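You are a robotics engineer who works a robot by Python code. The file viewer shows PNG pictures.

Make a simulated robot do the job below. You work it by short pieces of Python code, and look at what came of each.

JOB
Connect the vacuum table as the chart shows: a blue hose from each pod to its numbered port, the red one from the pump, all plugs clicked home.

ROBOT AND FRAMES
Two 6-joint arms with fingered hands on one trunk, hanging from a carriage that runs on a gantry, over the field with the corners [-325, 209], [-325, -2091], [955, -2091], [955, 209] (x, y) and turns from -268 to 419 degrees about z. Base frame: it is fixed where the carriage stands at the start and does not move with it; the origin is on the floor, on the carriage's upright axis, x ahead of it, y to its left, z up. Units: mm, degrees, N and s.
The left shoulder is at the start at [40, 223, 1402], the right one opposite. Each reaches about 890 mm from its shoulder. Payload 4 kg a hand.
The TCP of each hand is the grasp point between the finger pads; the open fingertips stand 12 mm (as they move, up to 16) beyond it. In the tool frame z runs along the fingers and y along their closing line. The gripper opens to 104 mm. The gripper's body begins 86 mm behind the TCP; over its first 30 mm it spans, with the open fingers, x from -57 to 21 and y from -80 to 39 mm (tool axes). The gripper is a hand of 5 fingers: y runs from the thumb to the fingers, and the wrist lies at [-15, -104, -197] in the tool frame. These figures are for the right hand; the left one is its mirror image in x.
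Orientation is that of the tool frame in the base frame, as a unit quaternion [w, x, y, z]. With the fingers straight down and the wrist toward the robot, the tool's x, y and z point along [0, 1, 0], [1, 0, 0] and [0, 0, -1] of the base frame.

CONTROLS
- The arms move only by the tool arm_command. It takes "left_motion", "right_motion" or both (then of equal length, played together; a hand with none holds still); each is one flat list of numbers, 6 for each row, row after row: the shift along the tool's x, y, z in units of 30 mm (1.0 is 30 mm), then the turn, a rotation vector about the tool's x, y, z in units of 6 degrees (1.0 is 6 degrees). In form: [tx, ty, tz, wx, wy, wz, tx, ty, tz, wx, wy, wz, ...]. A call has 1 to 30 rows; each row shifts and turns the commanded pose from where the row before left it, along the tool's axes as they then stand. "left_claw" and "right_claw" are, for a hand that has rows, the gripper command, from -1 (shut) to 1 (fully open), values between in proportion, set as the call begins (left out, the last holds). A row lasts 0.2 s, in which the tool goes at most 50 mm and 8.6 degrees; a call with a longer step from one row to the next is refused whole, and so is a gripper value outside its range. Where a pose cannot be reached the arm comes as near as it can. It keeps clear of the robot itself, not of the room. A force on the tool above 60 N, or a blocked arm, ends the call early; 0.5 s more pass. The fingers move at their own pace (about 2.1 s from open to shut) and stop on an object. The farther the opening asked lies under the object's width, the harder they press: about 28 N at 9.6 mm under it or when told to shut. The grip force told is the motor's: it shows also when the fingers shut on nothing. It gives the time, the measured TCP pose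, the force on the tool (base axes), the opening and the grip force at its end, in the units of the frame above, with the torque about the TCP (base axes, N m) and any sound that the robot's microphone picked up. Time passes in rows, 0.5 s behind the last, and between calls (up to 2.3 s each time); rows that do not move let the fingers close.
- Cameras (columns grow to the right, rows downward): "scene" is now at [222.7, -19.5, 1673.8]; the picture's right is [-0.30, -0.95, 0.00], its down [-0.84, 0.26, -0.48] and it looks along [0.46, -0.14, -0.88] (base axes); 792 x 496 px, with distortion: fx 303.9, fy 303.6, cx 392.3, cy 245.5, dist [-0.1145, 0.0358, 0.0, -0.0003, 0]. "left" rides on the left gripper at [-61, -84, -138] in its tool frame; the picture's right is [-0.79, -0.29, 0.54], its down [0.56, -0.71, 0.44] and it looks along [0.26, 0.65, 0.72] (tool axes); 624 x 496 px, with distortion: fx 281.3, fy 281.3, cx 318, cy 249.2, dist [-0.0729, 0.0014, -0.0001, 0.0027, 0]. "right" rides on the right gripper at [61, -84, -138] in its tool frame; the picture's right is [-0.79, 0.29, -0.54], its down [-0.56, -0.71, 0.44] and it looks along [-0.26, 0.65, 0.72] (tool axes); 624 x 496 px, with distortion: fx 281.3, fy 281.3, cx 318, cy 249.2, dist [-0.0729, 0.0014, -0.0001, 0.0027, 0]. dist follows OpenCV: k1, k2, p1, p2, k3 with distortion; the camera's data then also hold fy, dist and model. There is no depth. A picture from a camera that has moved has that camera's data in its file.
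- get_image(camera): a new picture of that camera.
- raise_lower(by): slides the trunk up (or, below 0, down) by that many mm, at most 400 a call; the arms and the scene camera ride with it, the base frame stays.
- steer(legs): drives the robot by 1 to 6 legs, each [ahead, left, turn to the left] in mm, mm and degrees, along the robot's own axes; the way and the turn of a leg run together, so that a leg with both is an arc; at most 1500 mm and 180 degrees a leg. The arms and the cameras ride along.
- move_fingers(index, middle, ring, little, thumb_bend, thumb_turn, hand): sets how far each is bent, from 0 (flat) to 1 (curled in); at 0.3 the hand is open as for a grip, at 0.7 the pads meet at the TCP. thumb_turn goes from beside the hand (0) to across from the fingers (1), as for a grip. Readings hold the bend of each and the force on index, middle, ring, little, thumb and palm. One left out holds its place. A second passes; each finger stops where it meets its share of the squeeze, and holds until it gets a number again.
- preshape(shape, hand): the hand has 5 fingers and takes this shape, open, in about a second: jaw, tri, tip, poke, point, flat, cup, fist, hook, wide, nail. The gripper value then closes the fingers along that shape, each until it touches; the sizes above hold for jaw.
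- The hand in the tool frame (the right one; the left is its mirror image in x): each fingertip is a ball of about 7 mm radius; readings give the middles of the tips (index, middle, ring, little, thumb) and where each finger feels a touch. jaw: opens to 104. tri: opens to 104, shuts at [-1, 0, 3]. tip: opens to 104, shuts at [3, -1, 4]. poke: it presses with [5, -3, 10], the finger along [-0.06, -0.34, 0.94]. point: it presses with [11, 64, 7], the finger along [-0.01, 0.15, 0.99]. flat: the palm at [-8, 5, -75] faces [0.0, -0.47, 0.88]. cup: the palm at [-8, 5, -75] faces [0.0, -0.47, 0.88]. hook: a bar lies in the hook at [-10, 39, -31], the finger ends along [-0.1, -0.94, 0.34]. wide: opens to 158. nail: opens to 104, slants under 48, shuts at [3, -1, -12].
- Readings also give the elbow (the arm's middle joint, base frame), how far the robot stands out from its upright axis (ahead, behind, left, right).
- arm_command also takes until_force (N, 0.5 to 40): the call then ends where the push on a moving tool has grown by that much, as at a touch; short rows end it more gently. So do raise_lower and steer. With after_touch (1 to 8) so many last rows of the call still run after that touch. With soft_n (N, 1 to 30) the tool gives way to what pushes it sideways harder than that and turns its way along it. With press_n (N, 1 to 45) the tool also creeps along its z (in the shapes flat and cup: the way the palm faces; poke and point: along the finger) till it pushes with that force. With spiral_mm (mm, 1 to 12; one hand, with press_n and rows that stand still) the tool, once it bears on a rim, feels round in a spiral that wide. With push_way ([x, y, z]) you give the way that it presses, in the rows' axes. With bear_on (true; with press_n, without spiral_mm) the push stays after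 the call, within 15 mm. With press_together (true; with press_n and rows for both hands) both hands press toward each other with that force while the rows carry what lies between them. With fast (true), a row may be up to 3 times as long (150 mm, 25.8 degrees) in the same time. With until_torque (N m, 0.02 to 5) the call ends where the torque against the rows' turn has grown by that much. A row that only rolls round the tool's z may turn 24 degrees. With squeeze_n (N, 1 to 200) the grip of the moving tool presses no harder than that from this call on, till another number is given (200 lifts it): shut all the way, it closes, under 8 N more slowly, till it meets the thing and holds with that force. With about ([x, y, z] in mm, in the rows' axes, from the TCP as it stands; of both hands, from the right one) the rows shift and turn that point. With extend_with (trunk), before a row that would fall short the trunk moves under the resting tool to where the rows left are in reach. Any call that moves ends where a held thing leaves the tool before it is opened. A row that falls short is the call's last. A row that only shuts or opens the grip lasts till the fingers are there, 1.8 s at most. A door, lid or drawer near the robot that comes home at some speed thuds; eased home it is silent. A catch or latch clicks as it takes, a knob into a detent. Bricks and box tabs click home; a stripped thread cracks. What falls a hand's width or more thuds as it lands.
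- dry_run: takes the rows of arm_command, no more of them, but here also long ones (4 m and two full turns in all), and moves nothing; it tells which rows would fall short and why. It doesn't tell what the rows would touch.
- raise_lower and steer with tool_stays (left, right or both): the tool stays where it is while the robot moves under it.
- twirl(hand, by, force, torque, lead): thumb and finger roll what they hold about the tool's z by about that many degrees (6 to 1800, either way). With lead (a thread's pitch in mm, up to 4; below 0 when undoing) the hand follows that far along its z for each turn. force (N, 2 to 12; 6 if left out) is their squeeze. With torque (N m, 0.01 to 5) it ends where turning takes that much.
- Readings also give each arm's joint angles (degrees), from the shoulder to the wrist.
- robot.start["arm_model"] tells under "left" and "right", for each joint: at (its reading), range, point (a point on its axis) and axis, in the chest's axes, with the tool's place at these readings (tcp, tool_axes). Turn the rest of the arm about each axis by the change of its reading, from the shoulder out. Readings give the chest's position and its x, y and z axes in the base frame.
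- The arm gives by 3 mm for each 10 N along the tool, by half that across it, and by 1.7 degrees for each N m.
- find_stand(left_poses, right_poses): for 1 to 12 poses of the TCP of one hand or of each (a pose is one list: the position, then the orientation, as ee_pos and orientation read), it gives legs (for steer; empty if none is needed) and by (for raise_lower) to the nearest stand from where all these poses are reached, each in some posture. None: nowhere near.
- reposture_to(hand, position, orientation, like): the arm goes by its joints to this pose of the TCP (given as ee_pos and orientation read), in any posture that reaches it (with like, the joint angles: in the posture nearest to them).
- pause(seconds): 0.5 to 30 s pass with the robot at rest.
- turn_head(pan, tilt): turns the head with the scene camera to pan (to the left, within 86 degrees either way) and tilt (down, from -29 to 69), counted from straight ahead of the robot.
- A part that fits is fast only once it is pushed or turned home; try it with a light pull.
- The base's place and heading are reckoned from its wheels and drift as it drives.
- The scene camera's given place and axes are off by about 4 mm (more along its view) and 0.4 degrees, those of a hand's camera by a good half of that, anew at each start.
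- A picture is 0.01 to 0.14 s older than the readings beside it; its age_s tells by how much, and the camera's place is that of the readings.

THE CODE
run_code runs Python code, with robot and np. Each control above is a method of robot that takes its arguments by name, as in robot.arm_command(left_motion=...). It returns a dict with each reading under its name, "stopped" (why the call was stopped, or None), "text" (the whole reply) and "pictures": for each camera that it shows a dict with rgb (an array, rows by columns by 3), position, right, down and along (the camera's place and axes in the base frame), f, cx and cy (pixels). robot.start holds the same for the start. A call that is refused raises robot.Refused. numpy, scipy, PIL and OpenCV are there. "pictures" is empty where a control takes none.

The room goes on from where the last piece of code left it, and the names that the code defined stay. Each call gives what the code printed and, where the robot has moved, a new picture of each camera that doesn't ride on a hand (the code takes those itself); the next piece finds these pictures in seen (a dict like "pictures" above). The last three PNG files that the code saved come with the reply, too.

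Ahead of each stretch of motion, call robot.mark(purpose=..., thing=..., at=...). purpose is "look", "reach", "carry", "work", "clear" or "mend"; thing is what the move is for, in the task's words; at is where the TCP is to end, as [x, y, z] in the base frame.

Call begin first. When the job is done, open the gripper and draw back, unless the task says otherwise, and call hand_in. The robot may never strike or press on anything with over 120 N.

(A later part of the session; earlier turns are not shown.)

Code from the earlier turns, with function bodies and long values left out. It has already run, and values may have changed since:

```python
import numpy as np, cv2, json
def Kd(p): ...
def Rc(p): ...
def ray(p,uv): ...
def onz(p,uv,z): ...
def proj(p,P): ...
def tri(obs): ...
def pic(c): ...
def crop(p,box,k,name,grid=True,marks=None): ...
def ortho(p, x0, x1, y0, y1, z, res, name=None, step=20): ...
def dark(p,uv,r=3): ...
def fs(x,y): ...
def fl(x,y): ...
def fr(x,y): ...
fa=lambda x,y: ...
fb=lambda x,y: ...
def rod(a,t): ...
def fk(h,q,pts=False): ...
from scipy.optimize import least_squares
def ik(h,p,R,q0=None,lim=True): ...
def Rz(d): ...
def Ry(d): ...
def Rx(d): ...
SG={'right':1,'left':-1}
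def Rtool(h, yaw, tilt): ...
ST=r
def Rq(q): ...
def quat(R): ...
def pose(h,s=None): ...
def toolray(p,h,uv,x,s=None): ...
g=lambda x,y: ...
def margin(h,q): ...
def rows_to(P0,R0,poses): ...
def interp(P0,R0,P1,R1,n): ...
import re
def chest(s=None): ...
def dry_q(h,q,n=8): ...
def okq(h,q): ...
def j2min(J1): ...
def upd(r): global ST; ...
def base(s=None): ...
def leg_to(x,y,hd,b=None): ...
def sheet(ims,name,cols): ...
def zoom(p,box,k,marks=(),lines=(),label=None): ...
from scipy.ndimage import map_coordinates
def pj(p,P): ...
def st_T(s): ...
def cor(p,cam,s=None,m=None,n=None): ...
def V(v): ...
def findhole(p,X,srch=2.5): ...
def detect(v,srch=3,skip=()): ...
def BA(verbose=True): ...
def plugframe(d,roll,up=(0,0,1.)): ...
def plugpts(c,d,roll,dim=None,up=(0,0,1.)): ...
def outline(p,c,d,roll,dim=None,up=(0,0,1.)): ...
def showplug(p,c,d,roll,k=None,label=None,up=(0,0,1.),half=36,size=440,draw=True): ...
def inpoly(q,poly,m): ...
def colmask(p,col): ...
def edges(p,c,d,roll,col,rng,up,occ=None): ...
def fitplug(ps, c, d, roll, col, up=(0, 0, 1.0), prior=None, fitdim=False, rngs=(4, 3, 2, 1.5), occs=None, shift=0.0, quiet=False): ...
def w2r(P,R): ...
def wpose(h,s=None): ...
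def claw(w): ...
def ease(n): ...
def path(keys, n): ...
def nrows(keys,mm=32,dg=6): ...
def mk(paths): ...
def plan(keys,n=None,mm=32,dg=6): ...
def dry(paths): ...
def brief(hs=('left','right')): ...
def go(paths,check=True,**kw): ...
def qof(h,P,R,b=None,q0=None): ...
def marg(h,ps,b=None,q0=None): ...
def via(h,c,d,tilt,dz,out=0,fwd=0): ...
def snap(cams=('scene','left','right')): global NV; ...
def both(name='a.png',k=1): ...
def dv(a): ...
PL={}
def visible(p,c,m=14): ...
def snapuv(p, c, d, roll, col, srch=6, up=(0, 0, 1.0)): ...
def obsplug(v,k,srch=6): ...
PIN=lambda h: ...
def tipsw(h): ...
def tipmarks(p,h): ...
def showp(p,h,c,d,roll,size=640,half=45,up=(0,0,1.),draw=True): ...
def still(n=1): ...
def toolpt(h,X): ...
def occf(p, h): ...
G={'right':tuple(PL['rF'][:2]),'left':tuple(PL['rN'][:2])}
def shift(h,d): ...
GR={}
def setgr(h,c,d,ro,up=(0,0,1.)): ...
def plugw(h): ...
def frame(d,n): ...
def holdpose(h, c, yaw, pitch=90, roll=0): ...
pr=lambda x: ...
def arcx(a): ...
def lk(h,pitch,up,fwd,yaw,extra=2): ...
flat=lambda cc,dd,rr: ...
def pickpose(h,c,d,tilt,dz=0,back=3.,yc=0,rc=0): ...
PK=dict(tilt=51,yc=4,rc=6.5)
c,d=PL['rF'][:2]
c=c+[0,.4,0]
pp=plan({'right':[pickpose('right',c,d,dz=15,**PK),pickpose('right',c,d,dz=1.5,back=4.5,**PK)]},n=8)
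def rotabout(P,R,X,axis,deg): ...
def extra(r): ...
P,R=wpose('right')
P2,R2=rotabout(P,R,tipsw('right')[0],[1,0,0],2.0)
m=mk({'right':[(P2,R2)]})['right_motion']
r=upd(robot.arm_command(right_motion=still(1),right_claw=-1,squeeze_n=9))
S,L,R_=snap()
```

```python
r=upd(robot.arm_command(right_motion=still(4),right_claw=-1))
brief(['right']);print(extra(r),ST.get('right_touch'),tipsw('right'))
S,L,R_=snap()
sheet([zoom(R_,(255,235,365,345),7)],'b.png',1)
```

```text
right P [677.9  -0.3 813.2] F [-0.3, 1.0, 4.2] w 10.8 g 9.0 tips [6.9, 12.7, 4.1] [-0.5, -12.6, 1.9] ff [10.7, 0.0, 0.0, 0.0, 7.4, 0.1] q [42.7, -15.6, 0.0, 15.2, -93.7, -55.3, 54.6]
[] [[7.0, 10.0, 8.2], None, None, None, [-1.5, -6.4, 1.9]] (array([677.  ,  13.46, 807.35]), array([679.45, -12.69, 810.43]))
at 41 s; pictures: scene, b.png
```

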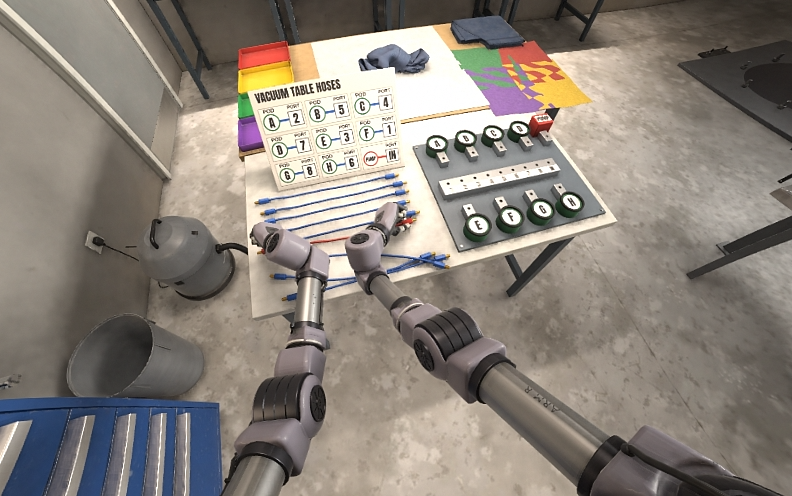

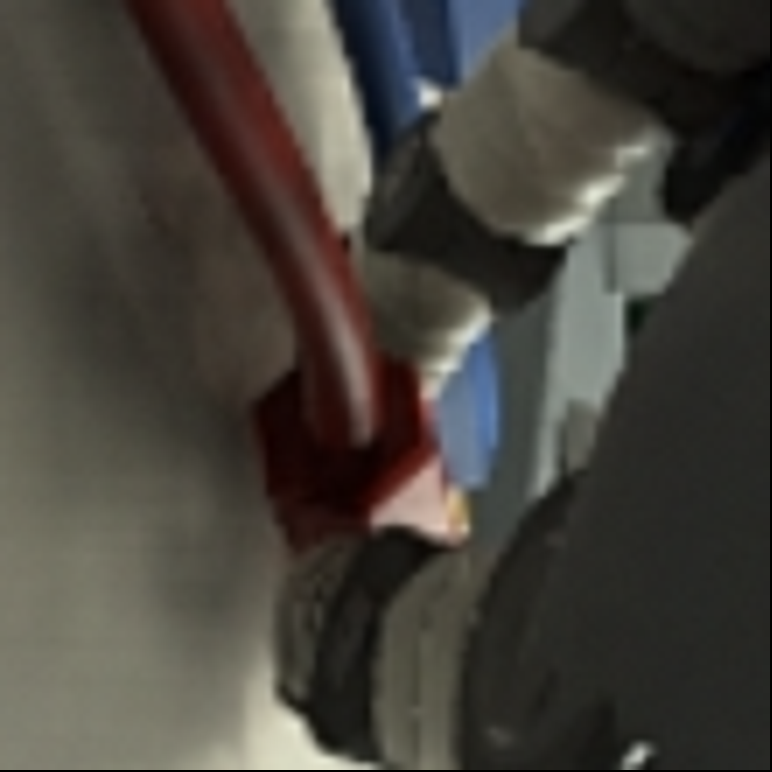

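```python
c,d,ro=fitplug([R_],[683,0,808],dv(8),-10,'red',prior=lambda cc,dd,rr:[(cc[2]-807.6)/1.5,dd[2]/.05,(cc[0]-683)/2],rngs=(3,2,1.5));setgr('right',c,d,ro);i0=showp(R_,'right',c,d,ro,half=30)
Cr=c.copy()
P,R=wpose('right');P1,R1=rotabout(P,R,c,[0,1,0],3);P2,R2=rotabout(P,R,c,[0,1,0],12)
pp=plan({'right':[(P1+[-1,0,7],R1),(P2+[-4,1,20],R2)]},n=5);print(marg('right',pp['right']))
robot.mark(purpose='carry',thing='red hose',at=[675,1,833])
r=go(pp)
print(ST.get('right_touch'))
S,L,R_=snap()
sheet([i0,zoom(R_,(255,235,365,345),7)],'b.png',2)
```

```text
c [685.27   1.1  807.25] d [ 1.    0.09 -0.03] roll -21 n [32] sd [1.3 1.3 0.5 5.3 2.1 1.2] rms 0.71 
right in hand [0.1 0.6 9.6] [-0.59  0.1   0.8 ] [-0.66  0.51 -0.56]
[(2.9, 20, -54, 0.0), (1.7, 27, -53, 0.0), (0.8, 32, -52, 0.0), (0.3, 36, -52, 0.0), (0.1, 38, -51, 0.0)]
right err [ 0.5 -0.9 -2. ] 0.4 deg
>> right joints allow a turn about the tool's z of: [20.0, -80.0]
right P [675.8  -0.2 832.6] F [0.1, 0.4, 0.1] w 12.7 g 4.4 tips [7.6, 11.3, 3.5] [0.3, -13.8, 1.9] ff [3.8, 0.0, 0.1, 0.0, 4.0, 0.1] q [35.6, -16.8, 0.0, 38.4, -74.2, -51.8, 36.3]
[[6.2, 7.2, 5.0], None, None, None, [1.5, -8.0, 2.1]]
at 43 s; pictures: scene, b.png
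```

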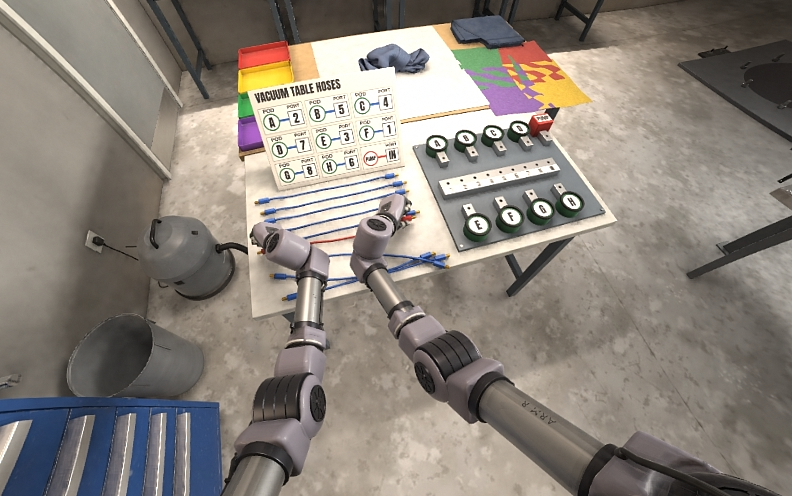

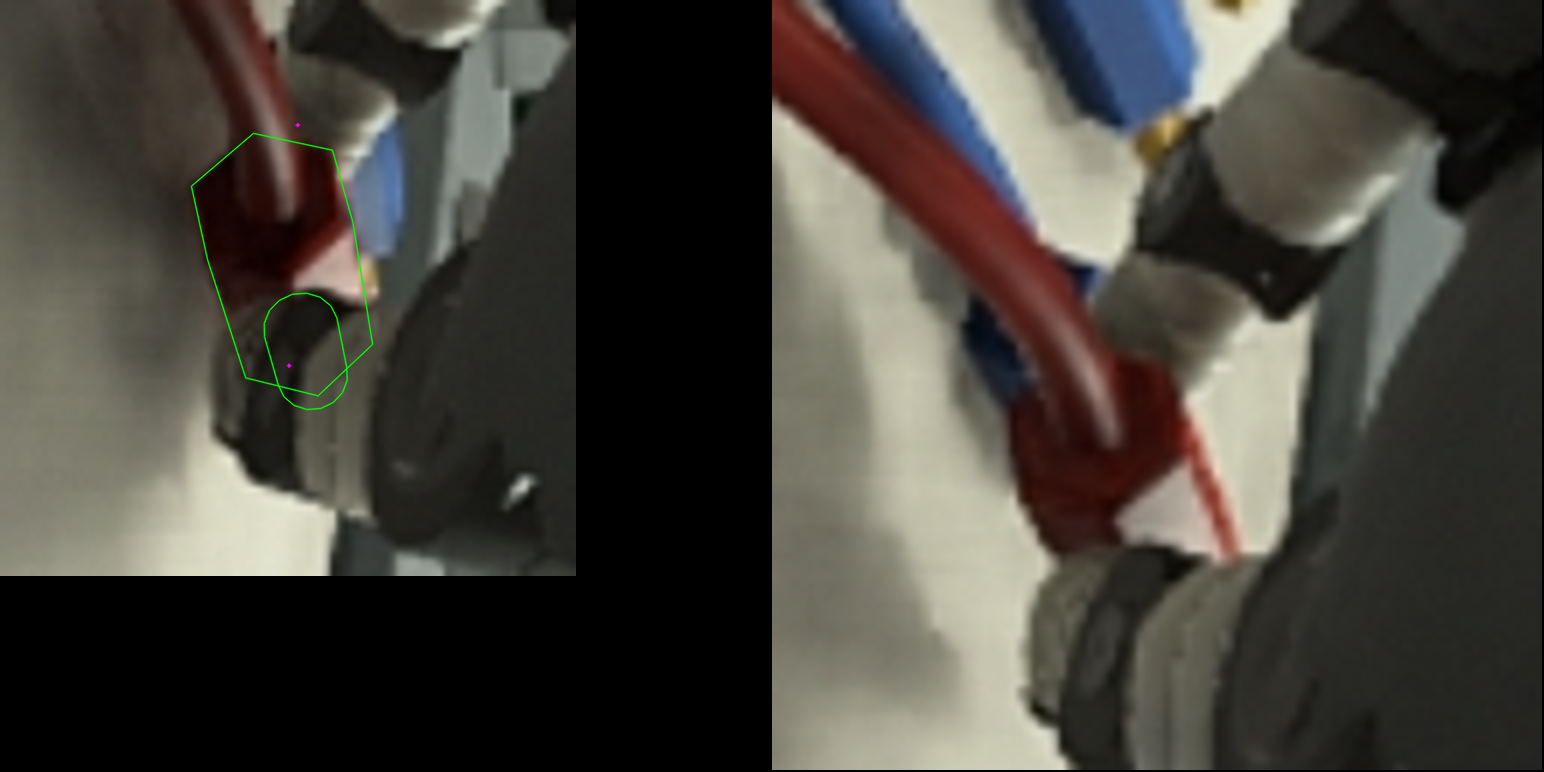

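```python
def refit(h,ps,col,shift=.5,sc=2.,sd=8.,sr=10.,rngs=(4,3,2,1.5),occs=None,keep=True):
    c0,d0,u0=plugw(h)
    pr=lambda cc,dd,rr:np.r_[(cc-c0)/sc,(dd-d0)/np.radians(sd),rr/sr]
    c,d,ro=fitplug(ps,c0,d0,0,col,up=u0,prior=pr,rngs=rngs,shift=shift if len(ps)>1 else 0,occs=occs)
    if keep: setgr(h,c,d,ro,u0)
    return c,d,ro,u0
def showh(p,h,half=32,size=520,draw=True):
    c,d,u=plugw(h);return showp(p,h,c,d,0,size=size,half=half,up=u,draw=draw)
ims=[showh(L,'left'),showh(R_,'right')]
GR['left']['c']+=[-.5,3,0]
refit('left',[L,S],'red');refit('right',[R_,S],'red')
ims+=[showh(L,'left'),showh(R_,'right'),showh(S,'left'),showh(S,'right')]
sheet(ims,'b.png',2);both('a.png',1.2)
```

```text
c [279.61  12.09 818.41] d [-0.99  0.05 -0.09] roll 2 n [41, 16] sd [0.6 0.7 0.6 2.4 1.3 1.8] rms 0.49 [ 0.1 -0.1 -0.1 -0.1]
left in hand [-8.2  9.5  6.4] [ 0.74 -0.02  0.68] [ 0.67  0.16 -0.72]
c [681.71   0.59 825.93] d [ 0.98  0.12 -0.13] roll 3 n [40, 20] sd [0.8 0.7 0.5 1.6 0.3 1.2] rms 0.57 [-0.   0.1 -0.2 -0.4]
right in hand [-0.3  0.2  8.9] [-0.67  0.15  0.73] [-0.61  0.46 -0.65]
at 43 s; pictures: b.png, a.png
```

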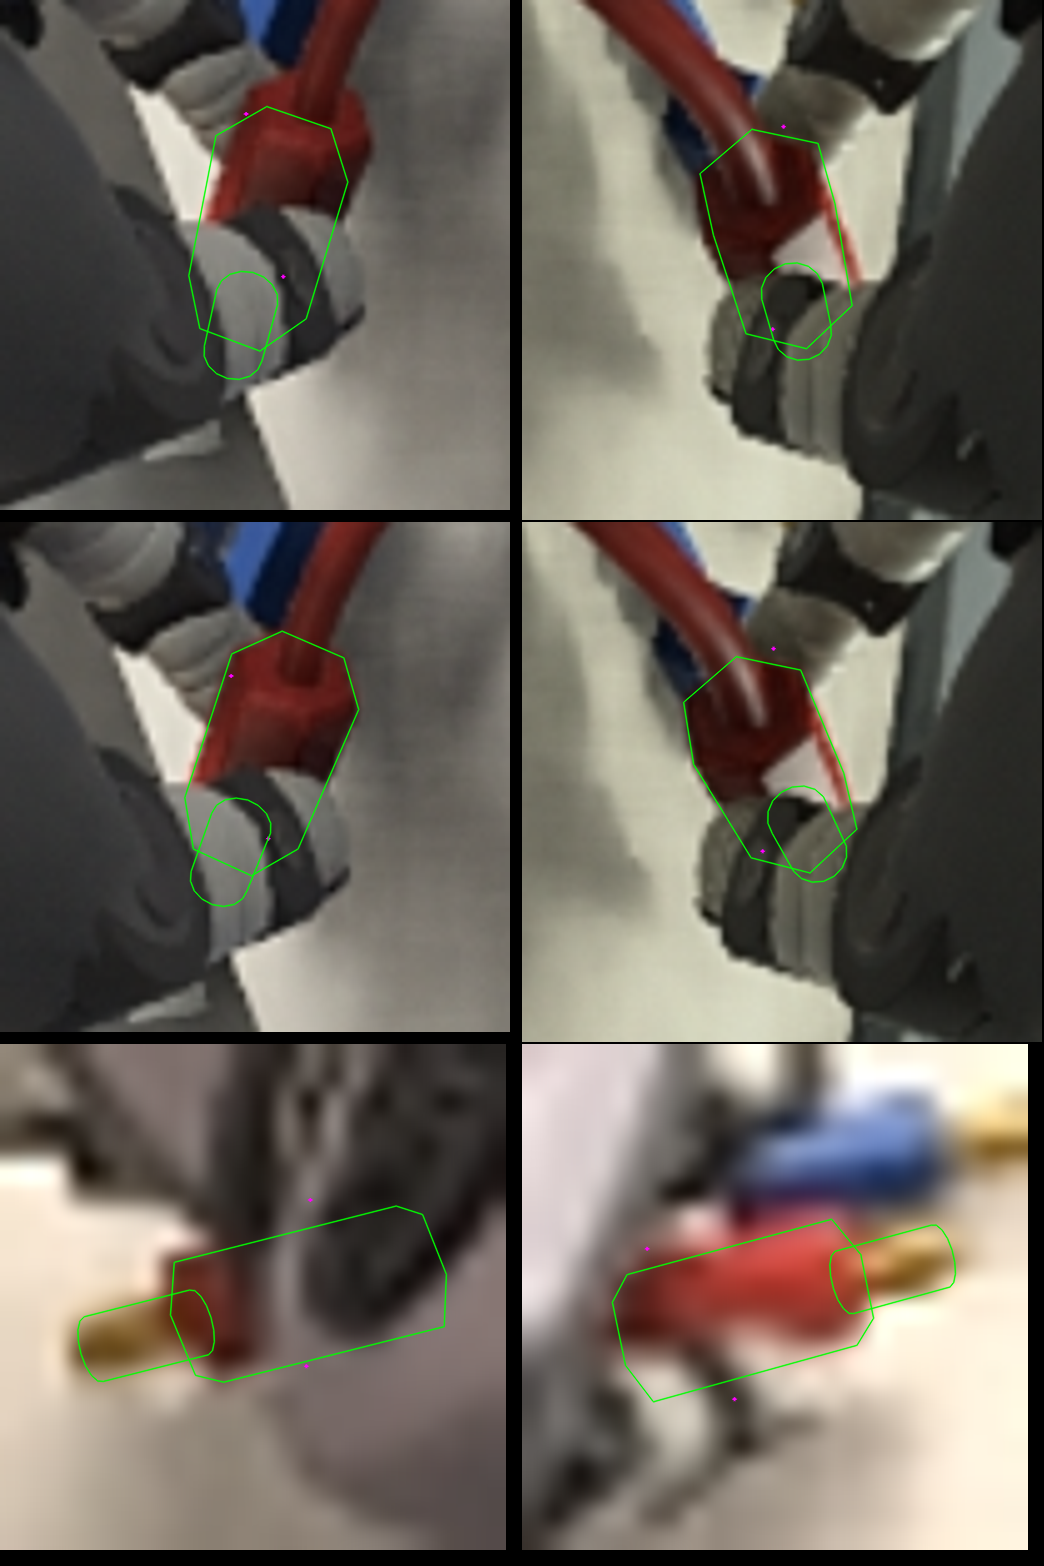

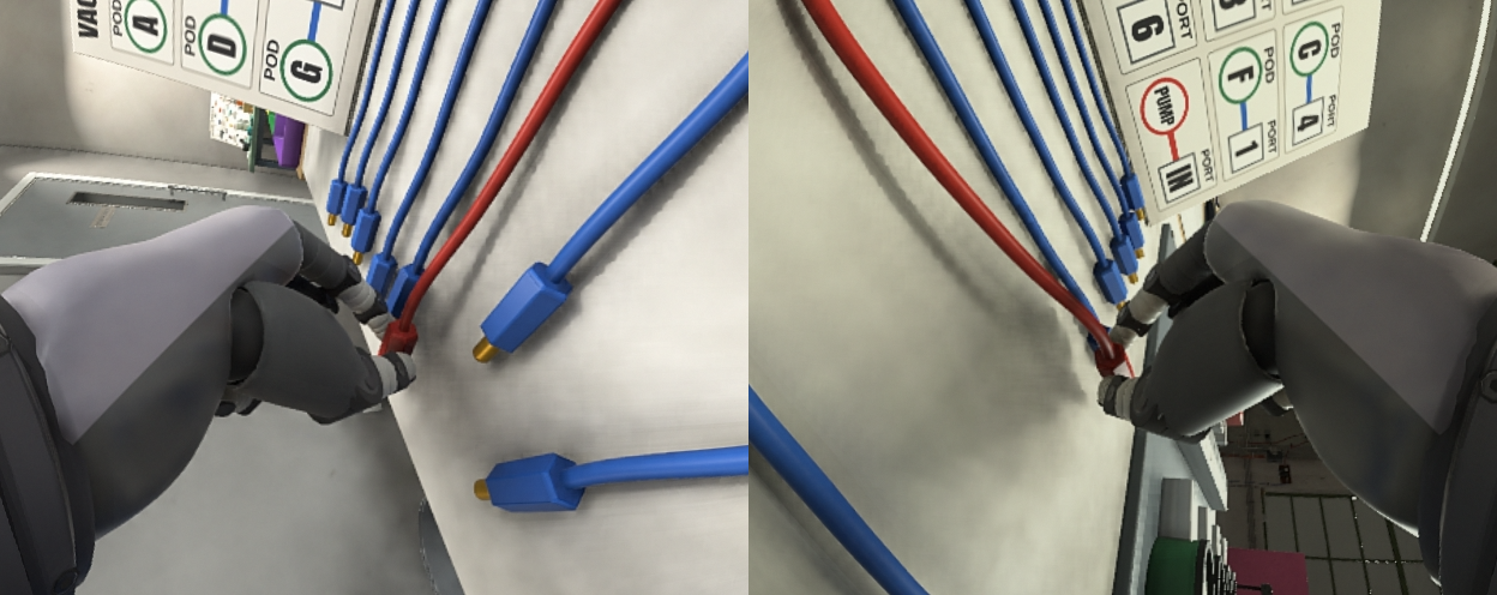

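```python
MID=np.array([480.,6,0])
def ak(h,pitch,z,fwd=0,yaw=None,extra=3,half=None):
    hx=203-arcx(pitch)-extra if half is None else half
    return holdpose(h,MID+[SG[h]*hx,fwd,z],90 if yaw is None else yaw,pitch)
ks={h:[ak(h,22,838,0),ak(h,42,850,-5)] for h in G}
pp=plan(ks,n=9)
for h in G: print(marg(h,pp[h]))
robot.mark(purpose='carry',thing='red hose',at=[662,1,856])
r=go(pp)
if r:
    for h in G: print(ST[h+'_bend'],ST.get(h+'_touch'))
    S,L,R_=snap()
    sheet([showh(L,'left'),showh(R_,'right'),showh(S,'left'),showh(S,'right')],'a.png',2);both('b.png',1.2);crop(S,(220,150,480,340),5,'c.png')
```

```text
[(0.6, 38, -52, 0.0), (1.3, 38, -54, 0.0), (2.4, 37, -56, 0.0), (3.8, 37, -59, 0.0), (4.5, 40, -61, 0.0), (4.9, 45, -63, 0.0), (5.5, 49, -64, 0.0), (6.0, 52, -66, 0.0), (6.4, 54, -66, 0.0)]
[(2.7, 42, -49, 0.0), (2.6, 46, -51, 0.0), (2.8, 50, -53, 0.0), (3.4, 54, -55, 0.0), (4.3, 58, -57, 0.0), (5.3, 61, -59, 0.0), (6.4, 63, -61, 0.0), (7.3, 65, -62, 0.0), (7.9, 65, -63, 0.0)]
STOPPED: stopped in row 8 (left hand): the held thing left the tool; the commanded pose is now the measured one
right err [ 4.4  2.7 -4.1] 9.9 deg
left err [-4.   2.2 -3.3] 9.6 deg
>> left joints allow a turn about the tool's z of: [70.0, -70.0]
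>> right joints allow a turn about the tool's z of: [40.0, -60.0]
>> stopped in row 8 (left hand): the held thing left the tool; the commanded pose is now the measured one
right P [665.5   4.6 854.7] F [0.1, -0.2, -0.6] w 11.0 g 3.6 tips [6.0, 10.7, 4.3] [1.0, -12.2, 3.2] ff [2.8, 0.1, 0.0, 0.1, 2.9, 0.0] q [42.8, -14.5, 0.0, 46.3, -35.3, -63.8, 18.7]
left P [285.4  -6.2 853.1] F [-0.5, 0.5, 0.2] w 0.0 g 0.1 tips [-7.0, 16.0, 4.1] [-7.1, 3.0, -0.3] ff [0.1, 0.1, 0.0, 0.1, 0.1, 0.0] q [35.3, -11.5, 0.0, 61.8, -20.8, -60.3, 1.8]
[0.68, 0.99, 1.0, 1.0, 0.66, 1.0] [[6.0, 6.8, 4.3], None, None, None, [2.9, -7.0, 2.6]]
[0.63, 0.93, 0.95, 0.96, 0.73, 0.98] None
at 45 s; pictures: scene, a.png, b.png, c.png
```

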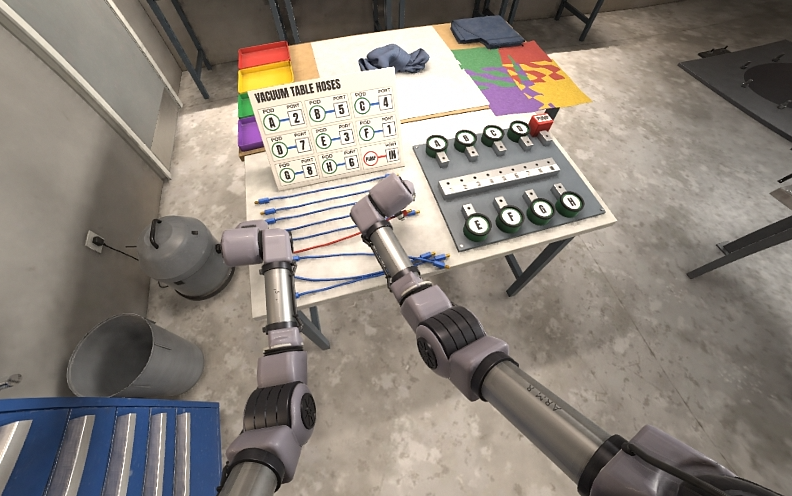

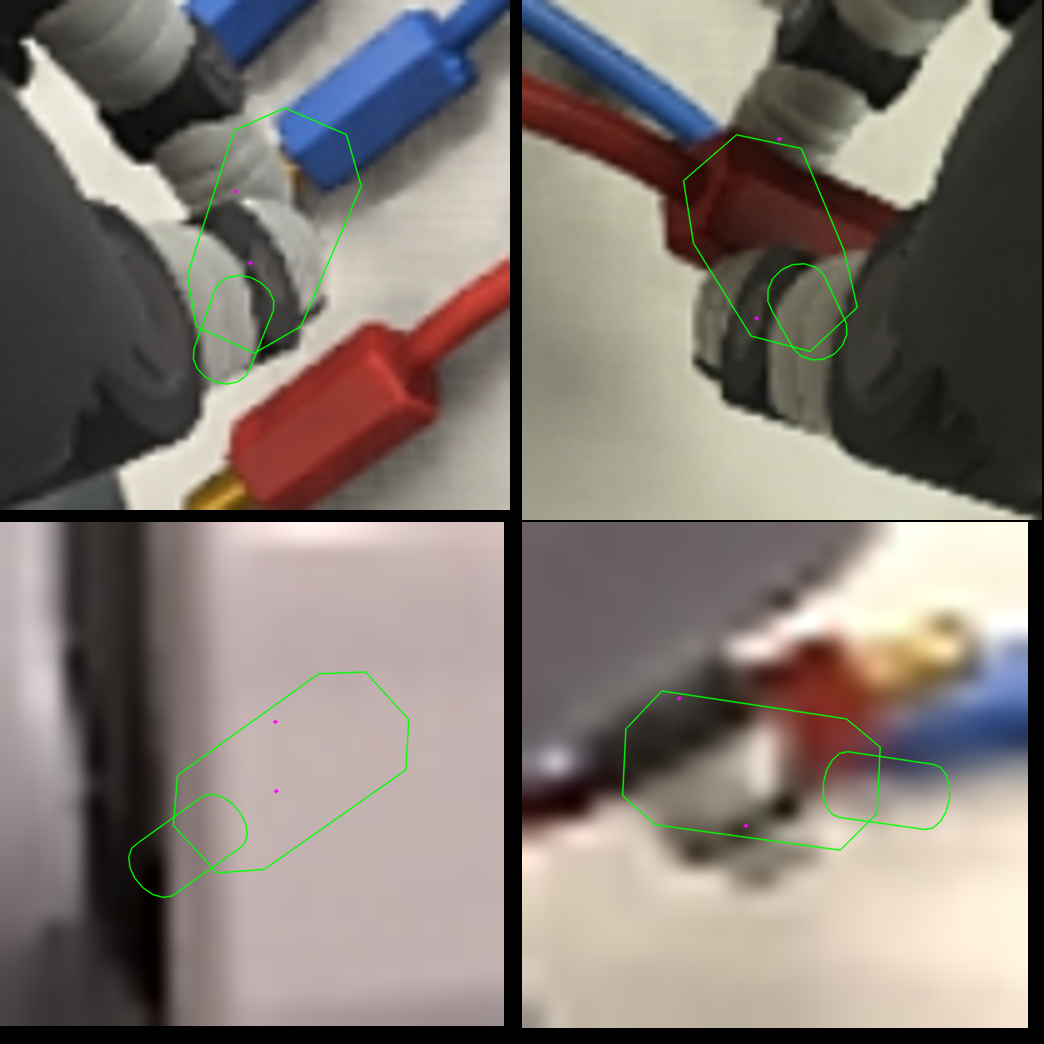

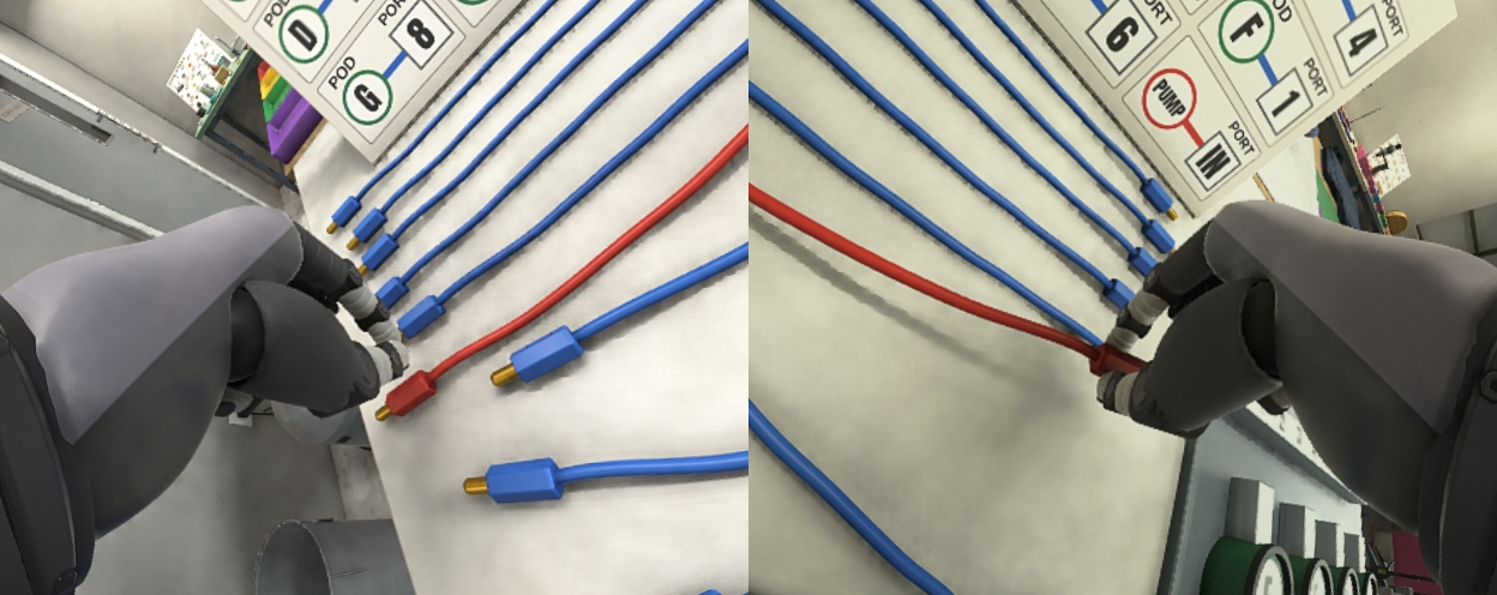

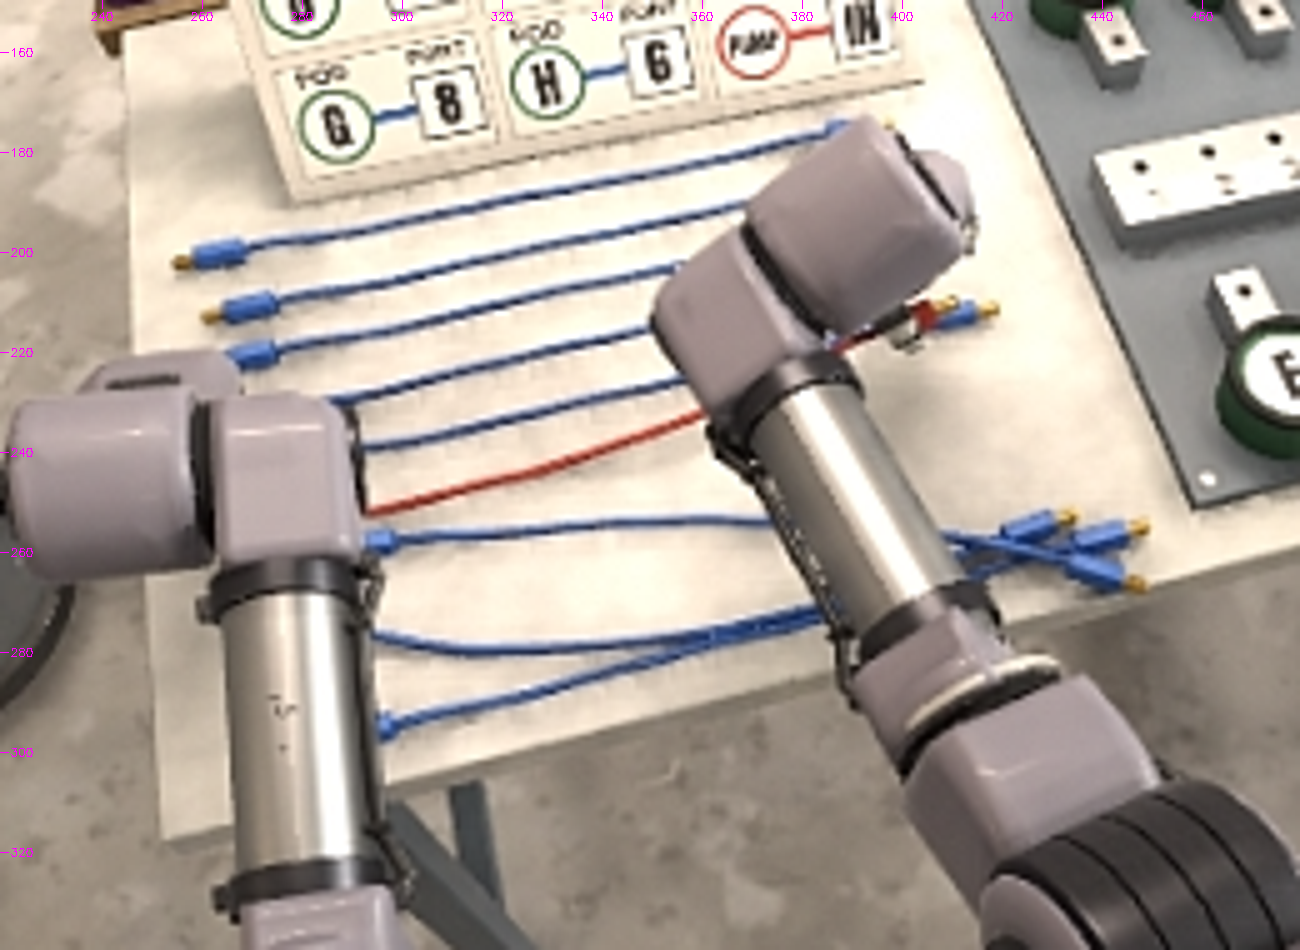

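```python
from scipy.ndimage import distance_transform_edt,gaussian_filter
from scipy.interpolate import CubicSpline
def hosemask(p,col,thr=0.17): return colmask(p,col)>thr
def sdf(p,col):
    k='sdf'+col
    if k not in p:
        m=hosemask(p,col);p[k]=gaussian_filter(distance_transform_edt(~m)-distance_transform_edt(m),0.8)
    return p[k]
def centre_offsets(p,X,col,rng):
    # for points X along a curve: pixel offset (along the normal) to the middle of the coloured line
    uv=pj(p,X);t=np.gradient(uv,axis=0);t/=np.linalg.norm(t,axis=1)[:,None]+1e-9;n=np.c_[t[:,1],-t[:,0]];M=colmask(p,col);out=[]
    for i in range(len(X)):
        if not visible(p,X[i],4): continue
        rr=3*p['f']/((X[i]-p['position'])@p['R'][:,2]);ts=np.arange(-rng-2*rr-2,rng+2*rr+2.01,.25);Q=uv[i]+np.outer(ts,n[i])
        v=map_coordinates(M,[Q[:,1],Q[:,0]],order=1)>0.15;e=np.flatnonzero(np.diff(np.r_[0,v,0]));best=None
        for a,b in zip(e[::2],e[1::2]):
            if a==0 or b==len(v): continue
            w=(b-a)*.25;m=(ts[a]+ts[b-1])/2
            if 1.3*rr<w<2.6*rr+2 and abs(m)<=rng and(best is None or abs(m)<abs(best)): best=m
        if best is not None: out.append((i,n[i],uv[i]+n[i]*best))
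    return out
def fithose(ps,K,col,rngs=(14,8,4,2),n=70,wend=(0,0)):
    K=np.array(K,float);K0=K.copy();s=np.linspace(0,1,len(K));B=CubicSpline(s,np.eye(len(K)))(np.linspace(0,1,n))
    for rng in rngs:
        E=[centre_offsets(p,B@K,col,rng) for p in ps];Kp=K.copy()
        def f(x):
            k=x.reshape(-1,3);X=B@k;r=[]
            for p,e in zip(ps,E):
                if e: a=((pj(p,X[[z[0] for z in e]])-np.array([z[2] for z in e]))*np.array([z[1] for z in e])).sum(1)/(.3*rng/2);r.append(np.sign(a)*np.sqrt(np.log1p(a*a)))
            l=np.linalg.norm(np.diff(k,axis=0),axis=1)
            r+=[np.diff(k,3,axis=0).ravel()/6,(k-Kp).ravel()/25,np.diff(l)/1.,(k[0]-K0[0])*wend[0],(k[-1]-K0[-1])*wend[1]];return np.concatenate(r)
        K=least_squares(f,K.ravel(),method='lm').x.reshape(-1,3)
    print([len(e) for e in E]);return K,B@K
cN,dN,rN=fitplug([L],[277,-6,807.1],dv(185),0,'red',prior=flat,rngs=(8,6,4,2,1.5))
cF,dF,rF=fitplug([R_,S],[668,4,849],[1,.1,.2],0,'red',prior=lambda cc,dd,rr:(cc-[668,4,849])/3,rngs=(6,4,3,2),shift=.5)
a,b=cN-dN*14,cF-dF*14
K0=np.array([a+(b-a)*t for t in np.linspace(0,1,9)]);K0[:,2]=[807,805,803,803,806,812,821,833,b[2]]
K,X=fithose([L,R_,S],K0,'red',wend=(1,.5));print(K,np.linalg.norm(np.diff(X,axis=0),axis=1).sum())
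sheet([zoom(L,(280,0,624,400),2,lines=[pj(L,X[:40])]+outline(L,cN,dN,rN)),zoom(R_,(0,0,344,400),2,lines=[pj(R_,X[30:])]+outline(R_,cF,dF,rF))],'a.png',2)
```

```text
c [281.2    0.25 807.21] d [-0.96 -0.27 -0.  ] roll 4 n [38] sd [0.5 0.4 0.7 0.6 0.6 1.7] rms 1.14 
c [669.28   5.88 847.98] d [0.98 0.07 0.18] roll 26 n [40, 16] sd [0.7 0.6 1.2 1.3 2.7 3. ] rms 0.70 [-0.1 -0.   0.4 -0.5]
[30, 27, 37]
[[294.97   4.42 807.28]
 [338.68 -10.61 813.98]
 [384.21 -15.59 820.39]
 [430.32 -15.74 821.59]
 [476.12 -12.03 820.04]
 [521.78  -6.78 821.19]
 [567.44  -3.84 825.41]
 [611.87   1.53 834.17]
 [655.28   7.41 846.46]] 368.4109527618811
at 45 s; pictures: a.png
```

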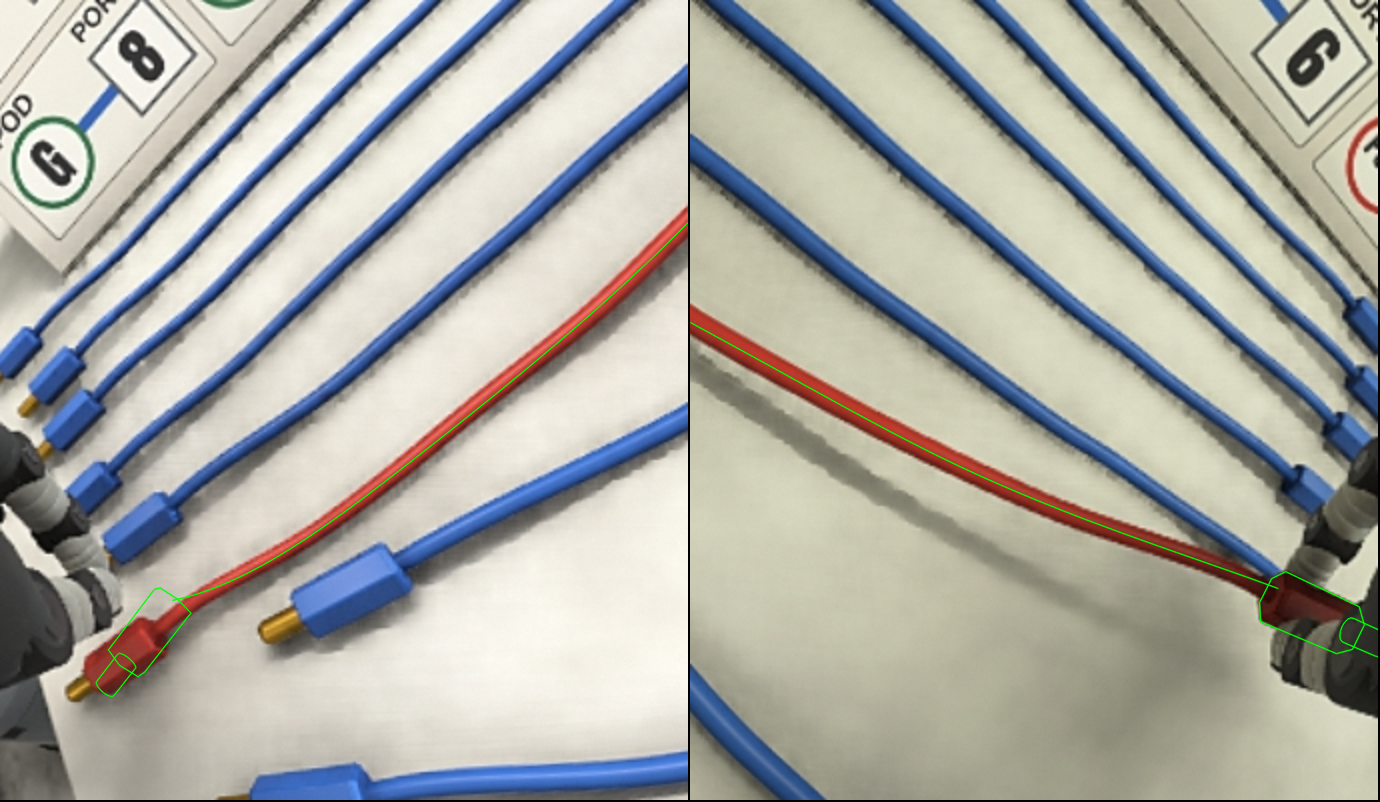

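```python
def initflat(p,tip_uv,back_uv,z=807.1):
    a,b=onz(p,tip_uv,z),onz(p,back_uv,z);d=(a-b)/np.linalg.norm(a-b);return b+d*14,d
c,d=initflat(L,(280+70/2,693/2),(280+155/2,633/2));print(c,d)
cN,dN,rN=fitplug([L],c,d,0,'red',prior=flat,rngs=(4,3,2,1.5));PL['rN'][:3]=cN,dN,rN
a,b=cN-dN*14,cF-dF*14
K0=np.array([a+(b-a)*t for t in np.linspace(0,1,9)]);K0[:,2]=[807,805,803,803,806,812,821,833,b[2]];K0[1:5,1]+=[3,5,5,3]
K,X=fithose([L,R_,S],K0,'red',wend=(1,.5),rngs=(10,6,4,2));print(K,np.linalg.norm(np.diff(X,axis=0),axis=1).sum())
sheet([zoom(L,(280,0,624,400),2,lines=[pj(L,X[:40])]+outline(L,cN,dN,rN)),zoom(R_,(0,0,344,400),2,lines=[pj(R_,X[30:])]+outline(R_,cF,dF,rF))],'a.png',2)
# lying blue hose for its sag
a,b=PL['b5N'][0]-PL['b5N'][1]*14,PL['b5F'][0]-PL['b5F'][1]*14
K0=np.array([a+(b-a)*t for t in np.linspace(0,1,13)]);K0[1:-1,2]=803.5
Kb,Xb=fithose([V('L4'),V('R4'),V('S0'),V('L3'),V('R3'),V('R2'),V('L1'),L,R_],K0,'blue',wend=(1,1),rngs=(6,4,2));print(Kb)
```

```text
[269.27  -1.84 807.1 ] [-1.    0.03  0.  ]
c [268.78  -2.83 808.79] d [-1.    0.03  0.  ] roll -18 n [79] sd [0.3 0.3 0.5 0.3 0.5 1.5] rms 0.98 
[34, 25, 36]
[[282.39  -1.61 807.65]
 [323.63 -11.48 820.79]
 [368.08 -17.38 824.04]
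 [414.43 -16.11 822.53]
 [461.77 -13.1  819.22]
 [510.04  -7.42 819.86]
 [559.01  -4.33 824.02]
 [607.17   0.76 833.18]
 [654.05   8.74 846.8 ]] 380.2871615657387
[21, 29, 2, 27, 44, 37, 56, 26, 15]
[[309.06  36.32 807.61]
 [341.3   35.81 806.96]
 [372.99  33.8  803.88]
 [404.32  33.83 803.46]
 [435.47  33.96 803.72]
 [466.58  33.69 803.36]
 [497.78  33.1  803.52]
 [529.27  31.44 803.42]
 [561.09  30.41 802.99]
 [593.03  30.43 803.06]
 [625.09  30.7  803.32]
 [656.88  29.8  807.13]
 [688.9   29.48 807.85]]
at 45 s; pictures: a.png
```

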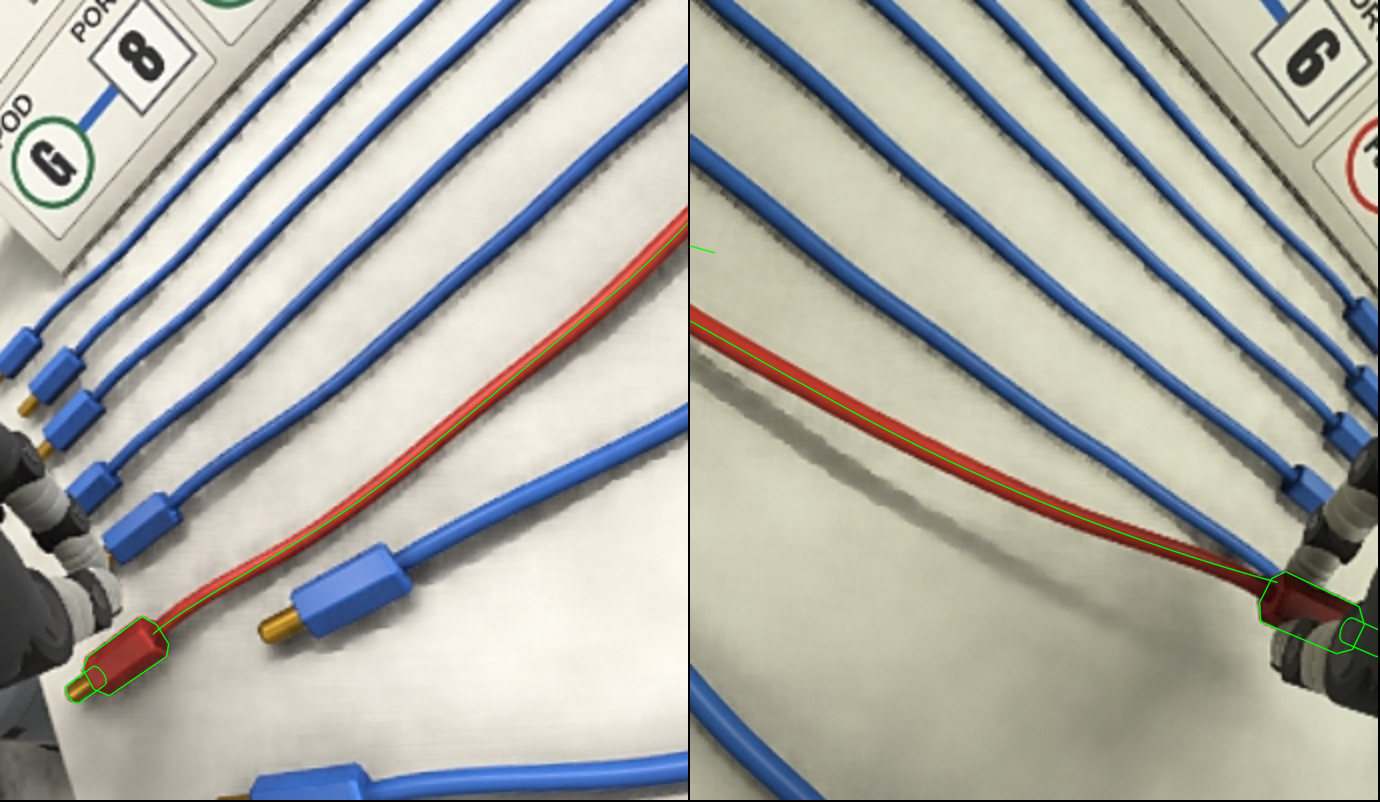

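```python
def planeprof(p,col,A,B):
    m=hosemask(p,col,0.2);from scipy.ndimage import binary_erosion
    d=distance_transform_edt(m);vs,us=np.nonzero((d>=1)&(d>=cv2.dilate(d,np.ones((3,3)))-0.01))
    n=np.cross(B-A,[0,0,1.]);out=[]
    for u,v in zip(us,vs):
        o,r=ray(p,(u,v));X=o+r*((A-o)@n)/(r@n)
        if 250<X[0]<700 and 780<X[2]<900: out.append(X)
    return np.array(out)
A,B=np.array([283,-3.,807]),np.array([655,5.,845])
for nm,p in(('R',R_),('L',L),('S',S)):
    X=planeprof(p,'red',A,B);print(nm,[(x,round(float(np.median(X[abs(X[:,0]-x)<10,2])),1)) for x in range(280,680,20) if (abs(X[:,0]-x)<10).any()])
```

```text
R [(500, 792.2), (520, 795.5), (540, 799.2), (560, 804.0), (580, 810.0), (600, 819.6), (620, 831.4), (640, 843.6), (660, 850.9)]
L [(280, 809.3), (300, 808.7), (320, 803.4), (340, 796.0), (360, 792.5), (380, 791.3), (400, 791.5), (420, 790.9), (440, 789.6), (460, 789.7), (480, 791.4)]
S [(340, 798.0), (360, 796.6), (380, 795.9), (400, 796.6), (420, 796.3), (440, 795.2), (460, 796.7), (480, 798.4), (500, 802.6), (520, 806.2), (540, 809.3), (640, 847.3)]
at 45 s; pictures: none, as the robot has not moved
```

```python
robot.mark(purpose='mend',thing='red hose plug',at=[672,-4,813])
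P,R=wpose('right');low=lambda P,R:min((P+R@np.array(v))[2] for v in([10,12,12],[4,-15,12],[2,12,12],[-4,-15,12]))
R2=Rtool('right',90,-12)@Rx(0);P2=np.array([671.,-4,815]);P2[2]+=802-low(P2,R2)
pp=plan({'right':[(P2,R2)]},n=6);print(marg('right',pp['right']),P2)
r=go(pp,until_force=3)
if r:
    r=upd(robot.arm_command(right_motion=still(1),right_claw=claw(26)));print(extra(r))
    robot.mark(purpose='reach',thing='red hose',at=[640,-4,850])
    r=go(plan({'right':[shift('right',[-3,0,16]),(np.array([642.,-4,850]),Rtool('right',90,0))]},n=4))
    r=upd(robot.preshape(shape='tri',hand='right'));r=upd(robot.preshape(shape='tri',hand='left'))
    print(ST['right_fingertips'],ST['left_fingertips'])
    S,L,R_=snap();both('a.png',1.2)
```

```text
[(4.7, 47, -63, 0.0), (4.5, 49, -61, 0.0), (4.3, 51, -59, 0.0), (4.2, 52, -57, 0.0), (4.1, 53, -55, 0.0), (4.1, 54, -54, 0.0)] [671.    -4.   815.82]
right err [ 0.8  0.1 -2.5] 0.2 deg
>> right joints allow a turn about the tool's z of: [50.0, -60.0]
right P [671.8  -3.9 813.3] F [0.5, 0.0, 0.7] w 10.3 g 4.2 tips [6.0, 10.7, 4.3] [0.0, -10.8, 3.3] ff [3.2, 0.0, 0.0, 0.1, 2.9, 0.0] q [34.9, -12.5, 0.0, 53.6, -28.5, -54.5, 10.8]
[]
right err [0.  0.3 1.1] 0.2 deg
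>> right joints allow a turn about the tool's z of: [70.0, -70.0]
right P [642.   -3.7 851.1] F [1.0, -0.4, -0.5] w 27.9 g 0.2 tips [6.9, 18.9, 4.4] [0.0, -20.1, 2.3] ff [0.1, 0.0, 0.0, 0.0, 0.0, 0.1] q [34.9, -12.5, 0.0, 63.4, -14.9, -62.1, 7.6]
[[11.2, 58.1, 3.0], [-10.0, 59.1, 4.2], [-25.6, -6.5, -54.9], [-41.8, -8.5, -62.6], [0.0, -59.7, 1.0]] [[-10.5, 56.8, 3.4], [9.7, 55.7, 4.9], [27.2, -6.8, -56.1], [42.5, -10.0, -62.2], [0.1, -58.4, 2.1]]
at 52 s; pictures: scene, a.png
```

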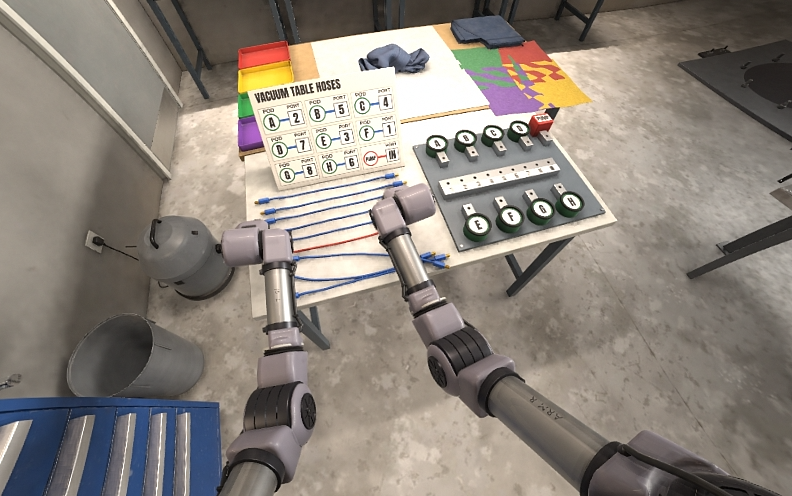

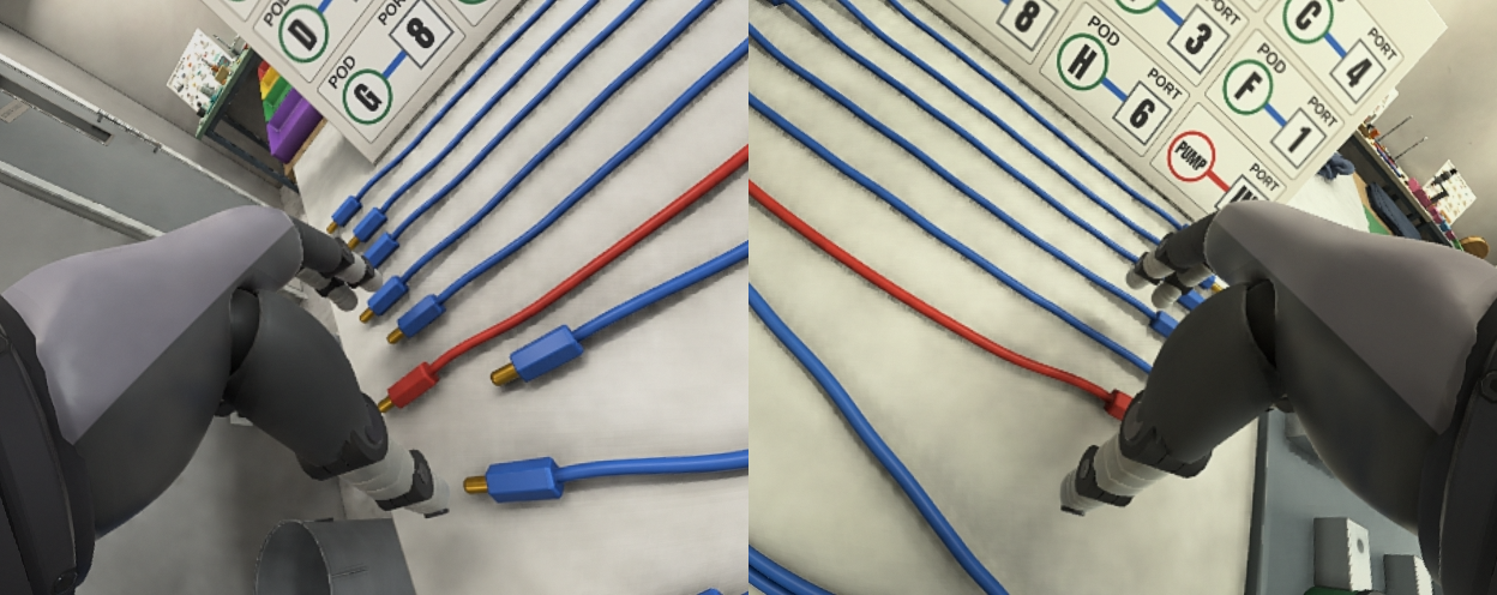

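```python
crop(R_,(220,270,350,380),9,'a.png')
def hosepts(p,col,z,box):
    m=hosemask(p,col,0.2);d=distance_transform_edt(m);vs,us=np.nonzero((d>=1)&(d>=cv2.dilate(d,np.ones((3,3)))-0.01))
    X=np.array([onz(p,(u,v),z) for u,v in zip(us,vs)]);return X[(X[:,0]>box[0])&(X[:,0]<box[1])&(X[:,1]>box[2])&(X[:,1]<box[3])]
ortho(R_,580,720,-50,50,807,8,'b.png',step=10)
c,d,ro=fitplug([R_],[676,-5,807.1],dv(0),0,'red',prior=flat,rngs=(6,4,3,2));sheet([showp(R_,'right',c,d,ro)],'c.png',1)
```

```text
c [676.79  -1.15 807.23] d [ 1.    0.06 -0.  ] roll 4 n [28] sd [0.3 0.4 0.7 1.1 0.6 1.3] rms 0.57
at 52 s; pictures: a.png, b.png, c.png
```

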